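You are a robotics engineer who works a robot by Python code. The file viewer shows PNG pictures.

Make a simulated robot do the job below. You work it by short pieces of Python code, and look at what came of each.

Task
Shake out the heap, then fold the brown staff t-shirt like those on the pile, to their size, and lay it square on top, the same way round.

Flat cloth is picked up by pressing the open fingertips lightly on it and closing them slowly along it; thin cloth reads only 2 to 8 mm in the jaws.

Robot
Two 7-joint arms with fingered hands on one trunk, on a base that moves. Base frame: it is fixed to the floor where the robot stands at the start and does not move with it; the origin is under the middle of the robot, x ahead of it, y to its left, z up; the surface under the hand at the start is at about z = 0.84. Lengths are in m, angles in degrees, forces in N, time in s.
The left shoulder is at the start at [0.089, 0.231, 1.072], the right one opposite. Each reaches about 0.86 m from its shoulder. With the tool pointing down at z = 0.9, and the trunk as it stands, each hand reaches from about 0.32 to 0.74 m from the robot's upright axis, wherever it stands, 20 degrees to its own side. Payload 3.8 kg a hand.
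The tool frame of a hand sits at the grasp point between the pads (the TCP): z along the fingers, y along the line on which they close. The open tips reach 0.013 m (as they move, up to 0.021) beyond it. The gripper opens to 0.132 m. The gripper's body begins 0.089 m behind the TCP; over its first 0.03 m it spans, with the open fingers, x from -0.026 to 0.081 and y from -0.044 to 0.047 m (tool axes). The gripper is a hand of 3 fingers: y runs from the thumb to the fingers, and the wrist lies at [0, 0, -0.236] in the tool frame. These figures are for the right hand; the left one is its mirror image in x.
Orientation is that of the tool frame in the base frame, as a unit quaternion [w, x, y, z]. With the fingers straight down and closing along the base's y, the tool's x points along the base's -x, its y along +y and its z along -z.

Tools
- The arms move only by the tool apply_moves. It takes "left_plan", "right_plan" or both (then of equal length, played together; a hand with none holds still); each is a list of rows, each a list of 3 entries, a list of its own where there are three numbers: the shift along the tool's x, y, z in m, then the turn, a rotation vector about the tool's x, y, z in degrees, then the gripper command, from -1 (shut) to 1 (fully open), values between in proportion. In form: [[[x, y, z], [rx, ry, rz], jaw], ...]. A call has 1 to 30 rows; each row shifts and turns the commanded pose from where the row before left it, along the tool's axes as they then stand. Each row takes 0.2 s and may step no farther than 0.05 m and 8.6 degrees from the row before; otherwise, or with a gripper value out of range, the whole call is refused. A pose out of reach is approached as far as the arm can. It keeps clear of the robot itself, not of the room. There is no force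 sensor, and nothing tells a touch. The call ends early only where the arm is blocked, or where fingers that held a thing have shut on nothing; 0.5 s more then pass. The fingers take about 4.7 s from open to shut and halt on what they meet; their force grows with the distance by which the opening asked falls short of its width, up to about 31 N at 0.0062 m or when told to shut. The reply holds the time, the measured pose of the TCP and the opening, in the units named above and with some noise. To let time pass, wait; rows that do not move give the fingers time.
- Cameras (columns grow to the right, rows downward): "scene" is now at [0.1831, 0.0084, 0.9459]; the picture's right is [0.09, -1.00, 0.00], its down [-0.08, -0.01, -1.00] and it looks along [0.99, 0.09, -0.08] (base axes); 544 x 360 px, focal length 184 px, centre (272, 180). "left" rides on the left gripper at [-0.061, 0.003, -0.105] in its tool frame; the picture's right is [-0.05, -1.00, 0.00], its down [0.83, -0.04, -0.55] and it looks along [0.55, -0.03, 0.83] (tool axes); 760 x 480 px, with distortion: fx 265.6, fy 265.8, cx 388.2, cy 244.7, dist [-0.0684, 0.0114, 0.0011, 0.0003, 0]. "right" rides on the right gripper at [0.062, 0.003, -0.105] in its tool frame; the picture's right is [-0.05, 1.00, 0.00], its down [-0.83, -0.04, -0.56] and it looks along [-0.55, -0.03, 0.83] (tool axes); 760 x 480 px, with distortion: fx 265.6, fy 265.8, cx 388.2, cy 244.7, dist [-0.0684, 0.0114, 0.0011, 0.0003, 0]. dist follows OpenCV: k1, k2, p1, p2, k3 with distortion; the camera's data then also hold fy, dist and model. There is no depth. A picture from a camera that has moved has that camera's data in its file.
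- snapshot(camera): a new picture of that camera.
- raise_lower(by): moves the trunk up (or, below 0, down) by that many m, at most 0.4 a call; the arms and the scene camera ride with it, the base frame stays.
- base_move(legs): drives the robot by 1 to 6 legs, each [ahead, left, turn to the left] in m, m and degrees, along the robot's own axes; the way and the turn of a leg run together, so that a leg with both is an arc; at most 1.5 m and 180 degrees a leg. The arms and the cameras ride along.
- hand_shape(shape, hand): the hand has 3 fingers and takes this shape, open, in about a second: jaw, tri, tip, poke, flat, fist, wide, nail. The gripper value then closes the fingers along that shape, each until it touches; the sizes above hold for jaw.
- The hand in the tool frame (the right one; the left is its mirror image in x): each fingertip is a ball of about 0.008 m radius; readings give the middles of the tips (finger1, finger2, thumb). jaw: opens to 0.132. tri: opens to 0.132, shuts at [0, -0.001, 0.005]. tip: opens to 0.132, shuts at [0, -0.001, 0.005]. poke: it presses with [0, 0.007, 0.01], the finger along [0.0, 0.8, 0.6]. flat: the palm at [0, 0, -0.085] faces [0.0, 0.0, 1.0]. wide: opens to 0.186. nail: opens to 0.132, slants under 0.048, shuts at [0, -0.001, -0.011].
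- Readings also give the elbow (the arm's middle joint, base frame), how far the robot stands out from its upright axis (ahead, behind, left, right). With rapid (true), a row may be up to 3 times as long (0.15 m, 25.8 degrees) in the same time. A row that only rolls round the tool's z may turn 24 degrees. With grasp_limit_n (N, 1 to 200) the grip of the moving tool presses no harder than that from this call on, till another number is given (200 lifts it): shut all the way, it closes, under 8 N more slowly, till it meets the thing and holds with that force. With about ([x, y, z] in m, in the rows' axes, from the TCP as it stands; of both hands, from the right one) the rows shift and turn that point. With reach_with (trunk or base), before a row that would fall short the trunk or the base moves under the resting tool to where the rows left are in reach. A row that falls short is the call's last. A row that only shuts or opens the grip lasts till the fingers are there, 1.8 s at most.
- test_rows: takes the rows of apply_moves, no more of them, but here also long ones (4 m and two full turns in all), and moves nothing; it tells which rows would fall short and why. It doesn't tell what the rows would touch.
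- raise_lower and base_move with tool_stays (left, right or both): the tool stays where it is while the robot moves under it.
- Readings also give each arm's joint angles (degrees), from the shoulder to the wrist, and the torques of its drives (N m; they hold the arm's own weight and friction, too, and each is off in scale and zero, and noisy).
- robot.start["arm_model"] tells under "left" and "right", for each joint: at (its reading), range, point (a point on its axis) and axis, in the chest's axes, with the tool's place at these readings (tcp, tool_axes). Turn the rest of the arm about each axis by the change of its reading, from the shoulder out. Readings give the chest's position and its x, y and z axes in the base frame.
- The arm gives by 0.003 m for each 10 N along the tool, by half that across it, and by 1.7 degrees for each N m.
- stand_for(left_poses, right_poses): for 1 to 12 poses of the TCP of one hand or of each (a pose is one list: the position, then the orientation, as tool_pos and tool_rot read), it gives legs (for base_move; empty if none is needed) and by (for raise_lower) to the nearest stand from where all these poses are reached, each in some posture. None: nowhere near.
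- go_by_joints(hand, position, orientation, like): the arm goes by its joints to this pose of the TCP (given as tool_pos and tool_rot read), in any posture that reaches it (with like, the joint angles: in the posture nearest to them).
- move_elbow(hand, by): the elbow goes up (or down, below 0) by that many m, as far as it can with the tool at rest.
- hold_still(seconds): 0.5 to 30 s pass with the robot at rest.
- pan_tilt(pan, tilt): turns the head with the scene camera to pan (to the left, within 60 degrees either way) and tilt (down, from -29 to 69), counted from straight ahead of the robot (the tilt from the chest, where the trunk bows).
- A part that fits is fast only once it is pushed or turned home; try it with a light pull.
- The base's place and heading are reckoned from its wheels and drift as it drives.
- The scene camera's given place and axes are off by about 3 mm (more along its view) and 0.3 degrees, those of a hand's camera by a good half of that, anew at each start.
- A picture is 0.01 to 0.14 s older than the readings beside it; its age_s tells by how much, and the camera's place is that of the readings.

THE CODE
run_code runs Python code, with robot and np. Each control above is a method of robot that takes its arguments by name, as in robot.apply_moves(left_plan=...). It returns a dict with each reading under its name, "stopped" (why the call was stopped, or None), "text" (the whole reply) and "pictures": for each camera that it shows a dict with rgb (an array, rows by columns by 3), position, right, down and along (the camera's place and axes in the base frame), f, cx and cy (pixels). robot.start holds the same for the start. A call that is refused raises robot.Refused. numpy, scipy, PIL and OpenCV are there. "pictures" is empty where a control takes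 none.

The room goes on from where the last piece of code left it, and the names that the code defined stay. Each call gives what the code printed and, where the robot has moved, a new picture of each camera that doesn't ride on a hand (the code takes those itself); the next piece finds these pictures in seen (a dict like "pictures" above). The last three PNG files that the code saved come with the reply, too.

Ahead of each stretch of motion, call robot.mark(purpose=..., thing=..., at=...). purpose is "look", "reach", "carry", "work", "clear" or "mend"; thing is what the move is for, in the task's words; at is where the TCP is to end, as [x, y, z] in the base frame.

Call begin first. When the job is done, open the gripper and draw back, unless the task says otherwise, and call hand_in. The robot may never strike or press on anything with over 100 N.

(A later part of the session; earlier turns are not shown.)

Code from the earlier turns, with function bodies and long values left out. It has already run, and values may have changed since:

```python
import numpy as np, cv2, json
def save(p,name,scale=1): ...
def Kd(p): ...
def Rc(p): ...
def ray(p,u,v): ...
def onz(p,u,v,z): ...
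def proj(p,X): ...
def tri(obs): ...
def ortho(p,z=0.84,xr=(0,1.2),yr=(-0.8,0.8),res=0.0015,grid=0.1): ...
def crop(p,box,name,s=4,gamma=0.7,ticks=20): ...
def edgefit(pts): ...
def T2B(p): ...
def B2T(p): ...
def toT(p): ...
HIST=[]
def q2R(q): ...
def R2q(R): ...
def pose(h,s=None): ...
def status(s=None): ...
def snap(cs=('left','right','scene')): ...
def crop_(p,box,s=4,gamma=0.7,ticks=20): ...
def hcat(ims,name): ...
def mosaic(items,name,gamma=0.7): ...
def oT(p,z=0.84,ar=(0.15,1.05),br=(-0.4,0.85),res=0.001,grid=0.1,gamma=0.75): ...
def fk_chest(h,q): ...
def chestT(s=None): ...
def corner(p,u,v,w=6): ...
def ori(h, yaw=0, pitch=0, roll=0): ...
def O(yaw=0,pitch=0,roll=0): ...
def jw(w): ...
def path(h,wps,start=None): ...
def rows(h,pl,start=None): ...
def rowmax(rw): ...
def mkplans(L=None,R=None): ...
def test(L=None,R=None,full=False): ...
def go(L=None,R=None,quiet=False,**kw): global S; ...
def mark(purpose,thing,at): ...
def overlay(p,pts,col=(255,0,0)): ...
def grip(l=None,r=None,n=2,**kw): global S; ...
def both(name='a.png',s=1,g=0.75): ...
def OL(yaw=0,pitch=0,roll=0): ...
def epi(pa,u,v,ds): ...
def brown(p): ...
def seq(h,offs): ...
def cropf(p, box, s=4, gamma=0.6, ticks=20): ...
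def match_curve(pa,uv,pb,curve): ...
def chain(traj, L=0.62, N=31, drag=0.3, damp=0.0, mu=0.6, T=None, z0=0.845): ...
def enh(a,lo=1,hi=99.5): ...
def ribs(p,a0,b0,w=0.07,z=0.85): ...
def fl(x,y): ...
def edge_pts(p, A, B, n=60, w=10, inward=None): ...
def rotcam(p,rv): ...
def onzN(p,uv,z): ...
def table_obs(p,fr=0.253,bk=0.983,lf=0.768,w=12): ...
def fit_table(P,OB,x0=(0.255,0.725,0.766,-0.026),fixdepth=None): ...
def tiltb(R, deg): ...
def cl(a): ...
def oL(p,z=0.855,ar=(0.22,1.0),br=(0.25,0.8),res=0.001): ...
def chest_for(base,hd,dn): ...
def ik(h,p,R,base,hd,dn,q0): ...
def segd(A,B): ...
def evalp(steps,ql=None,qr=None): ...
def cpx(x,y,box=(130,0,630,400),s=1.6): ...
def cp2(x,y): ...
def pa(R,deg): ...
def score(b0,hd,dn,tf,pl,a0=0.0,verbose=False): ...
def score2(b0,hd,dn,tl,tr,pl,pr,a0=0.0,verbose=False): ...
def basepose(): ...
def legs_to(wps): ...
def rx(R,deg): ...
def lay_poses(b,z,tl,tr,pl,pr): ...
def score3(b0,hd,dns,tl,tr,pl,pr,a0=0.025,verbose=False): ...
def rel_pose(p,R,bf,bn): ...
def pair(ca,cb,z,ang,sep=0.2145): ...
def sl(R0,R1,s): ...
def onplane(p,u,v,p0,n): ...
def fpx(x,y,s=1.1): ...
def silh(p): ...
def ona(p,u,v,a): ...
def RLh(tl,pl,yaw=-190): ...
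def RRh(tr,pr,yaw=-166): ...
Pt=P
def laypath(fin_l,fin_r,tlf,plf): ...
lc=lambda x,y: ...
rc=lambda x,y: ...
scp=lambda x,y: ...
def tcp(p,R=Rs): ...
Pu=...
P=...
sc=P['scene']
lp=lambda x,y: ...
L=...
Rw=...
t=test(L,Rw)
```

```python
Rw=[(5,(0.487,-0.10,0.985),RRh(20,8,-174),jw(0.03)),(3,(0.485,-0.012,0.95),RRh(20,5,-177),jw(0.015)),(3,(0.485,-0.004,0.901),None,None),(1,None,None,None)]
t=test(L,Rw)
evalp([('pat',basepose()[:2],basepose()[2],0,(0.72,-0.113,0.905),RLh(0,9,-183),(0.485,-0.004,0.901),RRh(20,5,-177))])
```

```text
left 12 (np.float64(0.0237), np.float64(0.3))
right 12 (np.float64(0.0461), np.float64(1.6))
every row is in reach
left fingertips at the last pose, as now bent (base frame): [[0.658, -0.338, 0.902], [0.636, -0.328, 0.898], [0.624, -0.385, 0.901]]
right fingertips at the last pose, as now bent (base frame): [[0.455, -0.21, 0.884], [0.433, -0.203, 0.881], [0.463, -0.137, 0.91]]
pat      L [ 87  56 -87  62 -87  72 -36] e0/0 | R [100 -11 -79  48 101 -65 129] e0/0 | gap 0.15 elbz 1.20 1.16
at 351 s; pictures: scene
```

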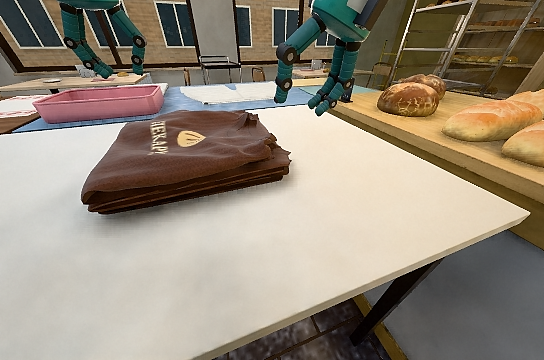

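```python
go(L,Rw)
Pp=snap(['scene'])
mark('clear','brown staff t-shirt (on the pile)',(0.60,-0.05,1.07))
L2=[(3,(0.712,-0.11,0.99),RLh(0,9,-183),jw(0.06)),(4,(0.70,-0.06,1.12),RLh(0,10,-180),jw(0.085))]
R2=[(3,(0.478,-0.03,0.985),RRh(20,5,-177),jw(0.02)),(4,(0.45,-0.14,1.09),RRh(14,6,-165),jw(0.05))]
t=test(L2,R2)
if 'every row is in reach' in t: go(L2,R2)
P=snap(['scene','left','right']); Pf=P
hcat([crop_(P['scene'],(50,70,330,225),s=5,gamma=0.55)],'c2.png')
hcat([cropf(P['left'],(0,0,760,480),s=1.1,gamma=0.6,ticks=40),cropf(P['right'],(0,0,760,480),s=1.1,gamma=0.6,ticks=40)],'r.png')
hcat([oT(P['left'],z=0.895,ar=(0.40,0.80),br=(-0.35,0.1),res=0.0008,grid=0.05),oT(P['right'],z=0.895,ar=(0.40,0.80),br=(-0.35,0.1),res=0.0008,grid=0.05),oT(Pt['left'],z=0.872,ar=(0.40,0.80),br=(-0.35,0.1),res=0.0008,grid=0.05)],'o6.png')
```

```text
left [ 0.72  -0.114  0.905] z [ 0.16  0.   -0.99] y [0.06 1.   0.01] w 0.0597 j [87.0, 57.0, -85.9, 65.3, -88.9, 71.9, -33.7] elb [0.5  0.12 1.2 ]
right [ 0.485 -0.005  0.903] z [ 0.08  0.34 -0.94] y [ 0.09 -0.94 -0.33] w 0.016 j [99.0, -9.1, -77.3, 52.3, 96.9, -65.5, 131.5] elb [ 0.25 -0.29  1.16]
t 354.1 base [ 0.023 -0.081] -32.0 chest [ 0.014 -0.07   1.182] trunk [-0.479, 0.002] stopped None
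["left joints allow a turn about the tool's z of: [130.0, -200.0]", "right joints allow a turn about the tool's z of: [40.0, -300.0]"]
left 7 (np.float64(0.0389), np.float64(0.8))
right 7 (np.float64(0.0457), np.float64(3.4))
every row is in reach
left fingertips at the last pose, as now bent (base frame): [[0.661, -0.27, 1.117], [0.638, -0.262, 1.112], [0.622, -0.338, 1.115]]
right fingertips at the last pose, as now bent (base frame): [[0.384, -0.302, 1.082], [0.361, -0.298, 1.078], [0.375, -0.27, 1.087]]
left [ 0.701 -0.059  1.119] z [ 0.17  0.   -0.99] y [-0.  1.  0.] w 0.0811 j [105.1, 71.3, -81.9, 73.3, -82.1, 92.9, -33.5] elb [0.48 0.17 1.3 ]
right [ 0.45  -0.139  1.087] z [ 0.1   0.24 -0.96] y [ 0.28 -0.94 -0.21] w 0.0499 j [109.4, 17.7, -66.4, 77.4, 103.5, -83.7, 126.2] elb [ 0.22 -0.41  1.27]
t 356.4 base [ 0.023 -0.081] -32.0 chest [ 0.016 -0.07   1.182] trunk [-0.479, 0.002] stopped None
["left joints allow a turn about the tool's z of: [130.0, -200.0]", "right joints allow a turn about the tool's z of: [50.0, -300.0]"]
at 356 s; pictures: scene, c2.png, r.png, o6.png
```

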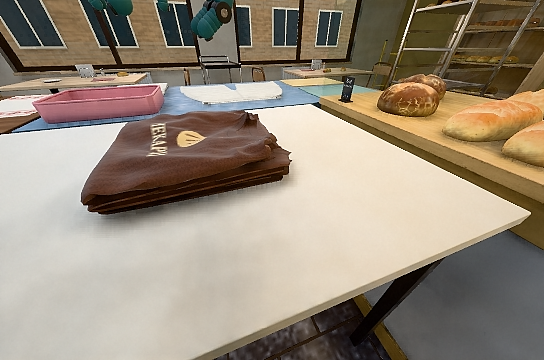

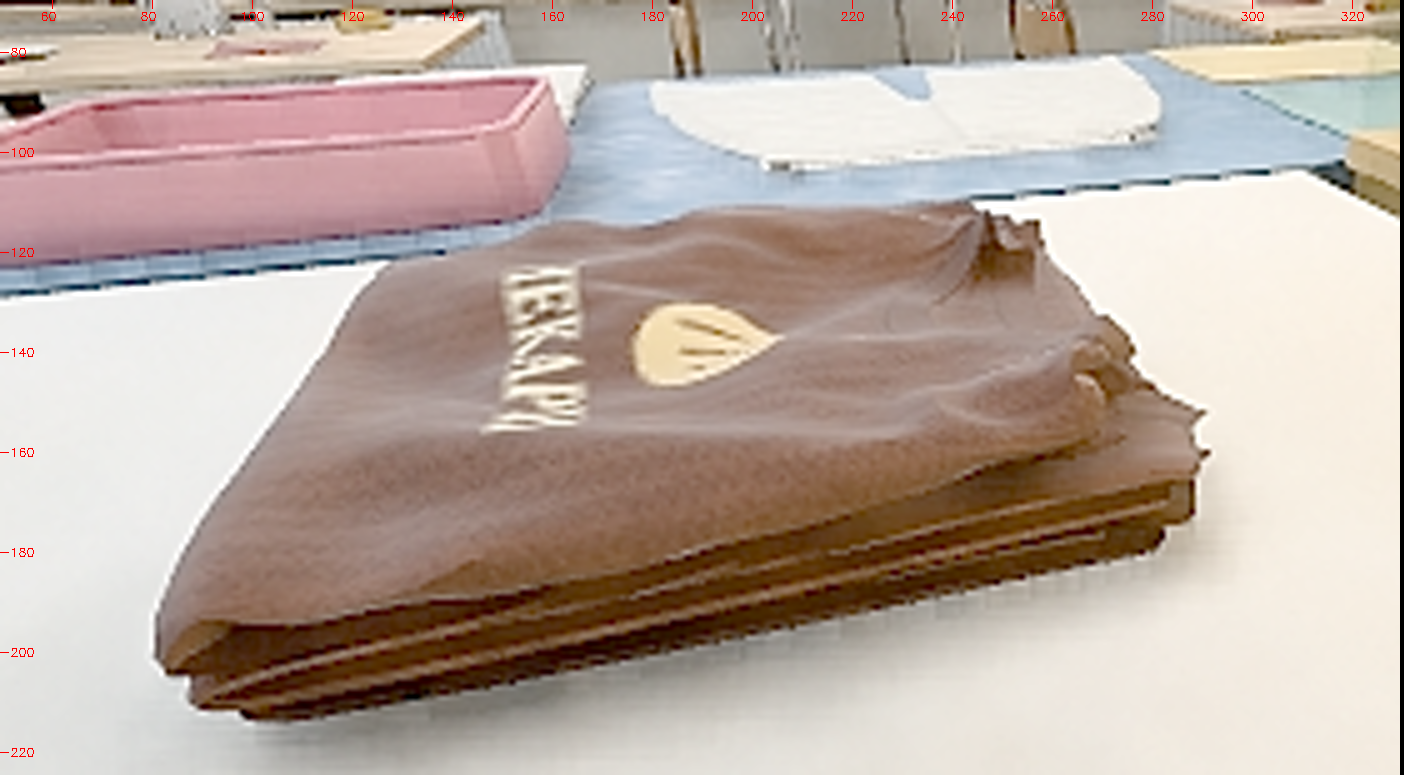

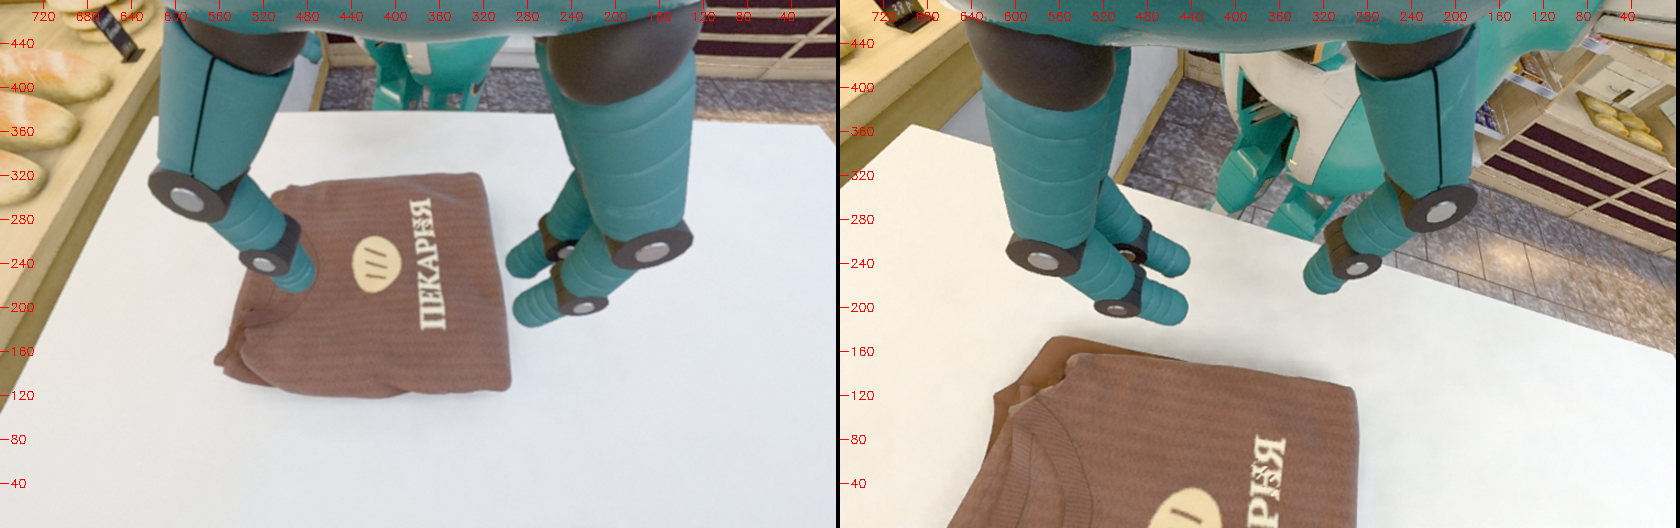

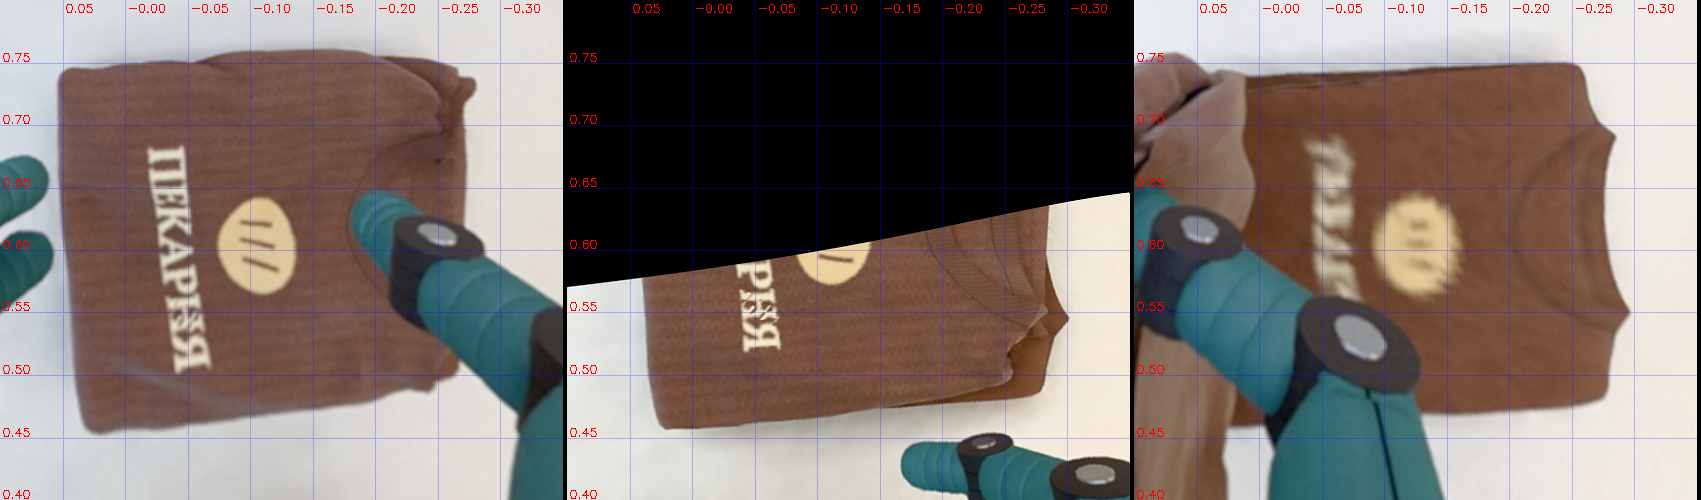

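```python
mark('clear','brown staff t-shirt (on the pile)',(0.42,0.05,1.12))
L3=[(9,(0.44,0.08,1.12),RLh(0,5,-165),1)]
R3=[(9,(0.31,-0.33,1.10),RRh(5,5,-125),1)]
t=test(L3,R3)
if 'every row is in reach' in t: go(L3,R3)
P=snap(['scene','left','right'])
hcat([crop_(P['scene'],(50,70,330,225),s=4,gamma=0.6)],'c2.png')
from PIL import Image
idx=[i for i in range(0,36) if 'scene' in HIST[i]][:30]
ims=[np.array(Image.fromarray(HIST[i]['scene']['rgb']).resize((272,180))) for i in idx]
while len(ims)%6: ims.append(np.zeros_like(ims[0]))
Image.fromarray(np.vstack([np.hstack(ims[k:k+6]) for k in range(0,len(ims),6)])).save('hist.png')
```

```text
left 9 (np.float64(0.0329), np.float64(1.8))
right 9 (np.float64(0.0264), np.float64(4.6))
every row is in reach
left fingertips at the last pose, as now bent (base frame): [[0.457, -0.031, 1.114], [0.433, -0.029, 1.112], [0.435, -0.13, 1.117]]
right fingertips at the last pose, as now bent (base frame): [[0.204, -0.438, 1.096], [0.184, -0.451, 1.094], [0.156, -0.389, 1.095]]
left [0.439 0.08  1.119] z [ 0.09 -0.   -1.  ] y [-0.26  0.97 -0.03] w 0.131 j [109.0, 113.8, -74.2, 136.2, -63.5, 96.0, 4.5] elb [0.34 0.37 1.3 ]
right [ 0.31  -0.33   1.101] z [ 0.08  0.09 -0.99] y [ 0.82 -0.57  0.02] w 0.1318 j [99.8, 52.7, -59.7, 112.6, 106.5, -94.3, 86.7] elb [ 0.09 -0.56  1.27]
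t 359.3 base [ 0.023 -0.081] -32.0 chest [ 0.015 -0.07   1.182] trunk [-0.479, 0.002] stopped None
["left joints allow a turn about the tool's z of: [170.0, -160.0]", "right joints allow a turn about the tool's z of: [90.0, -260.0]"]
at 359 s; pictures: scene, c2.png, hist.png
```

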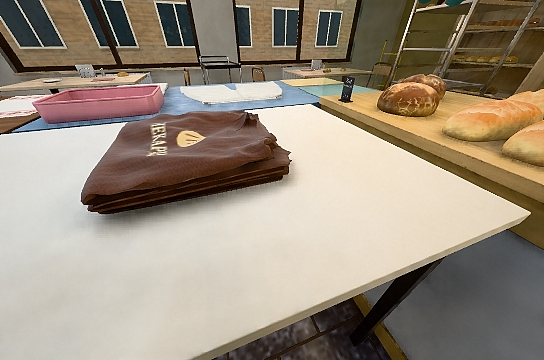

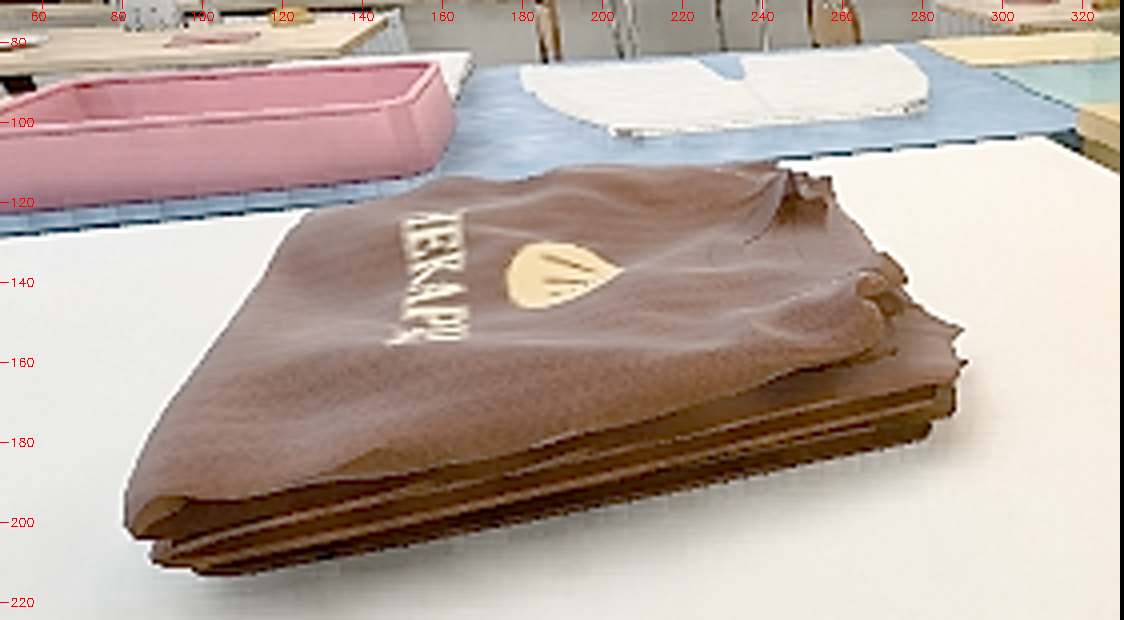

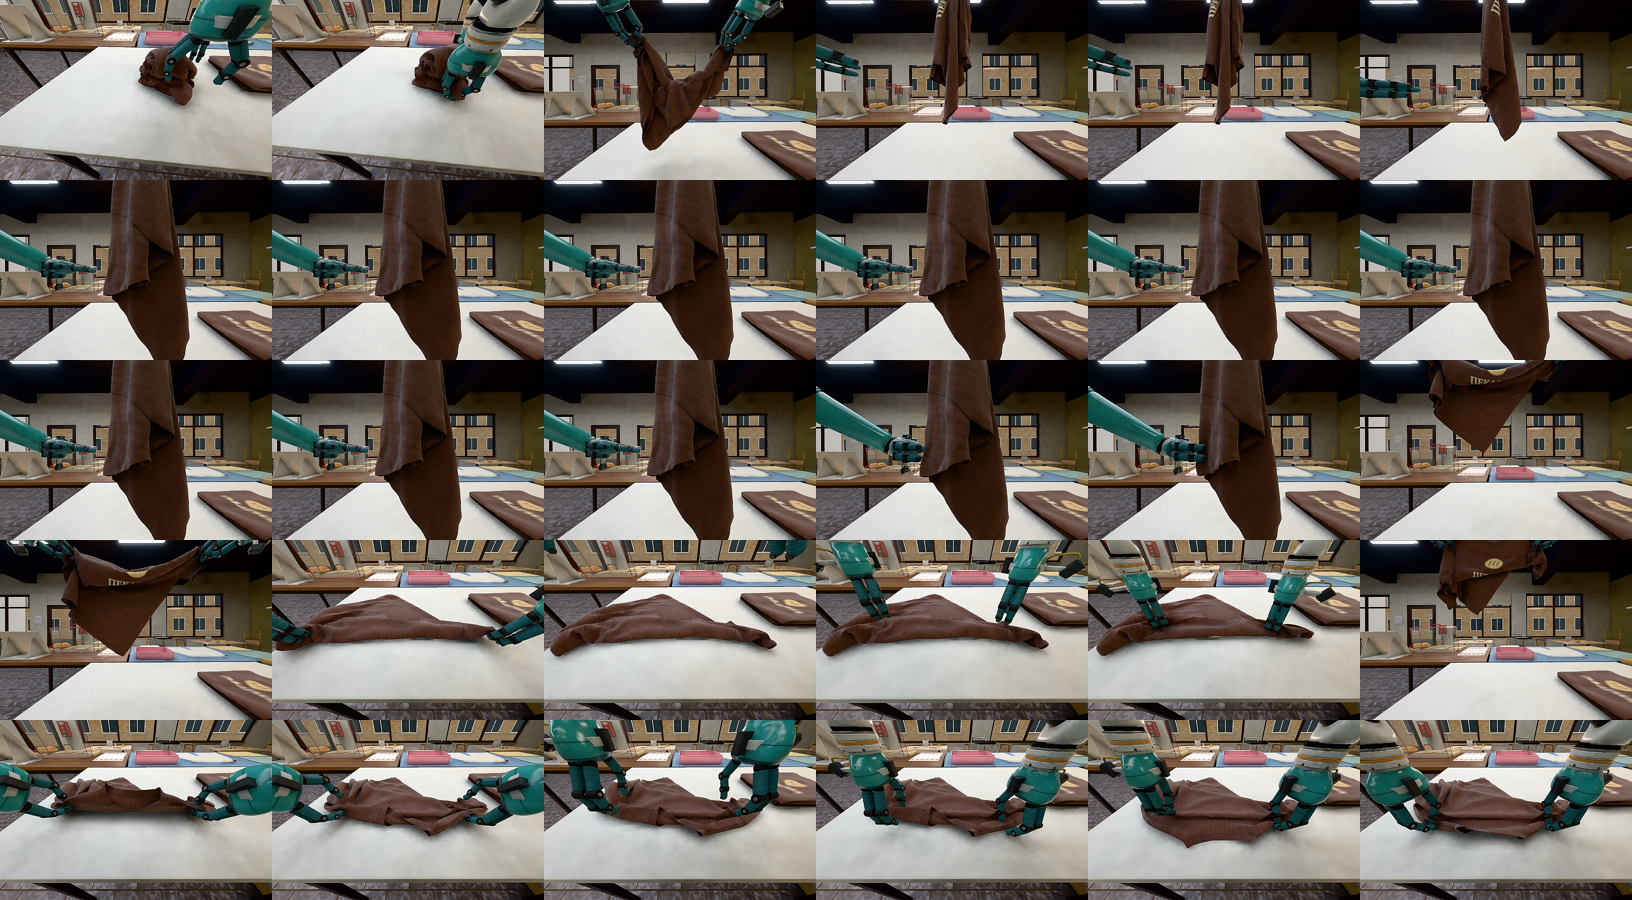

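Request:
hand_in()

```text
Handed in.
```

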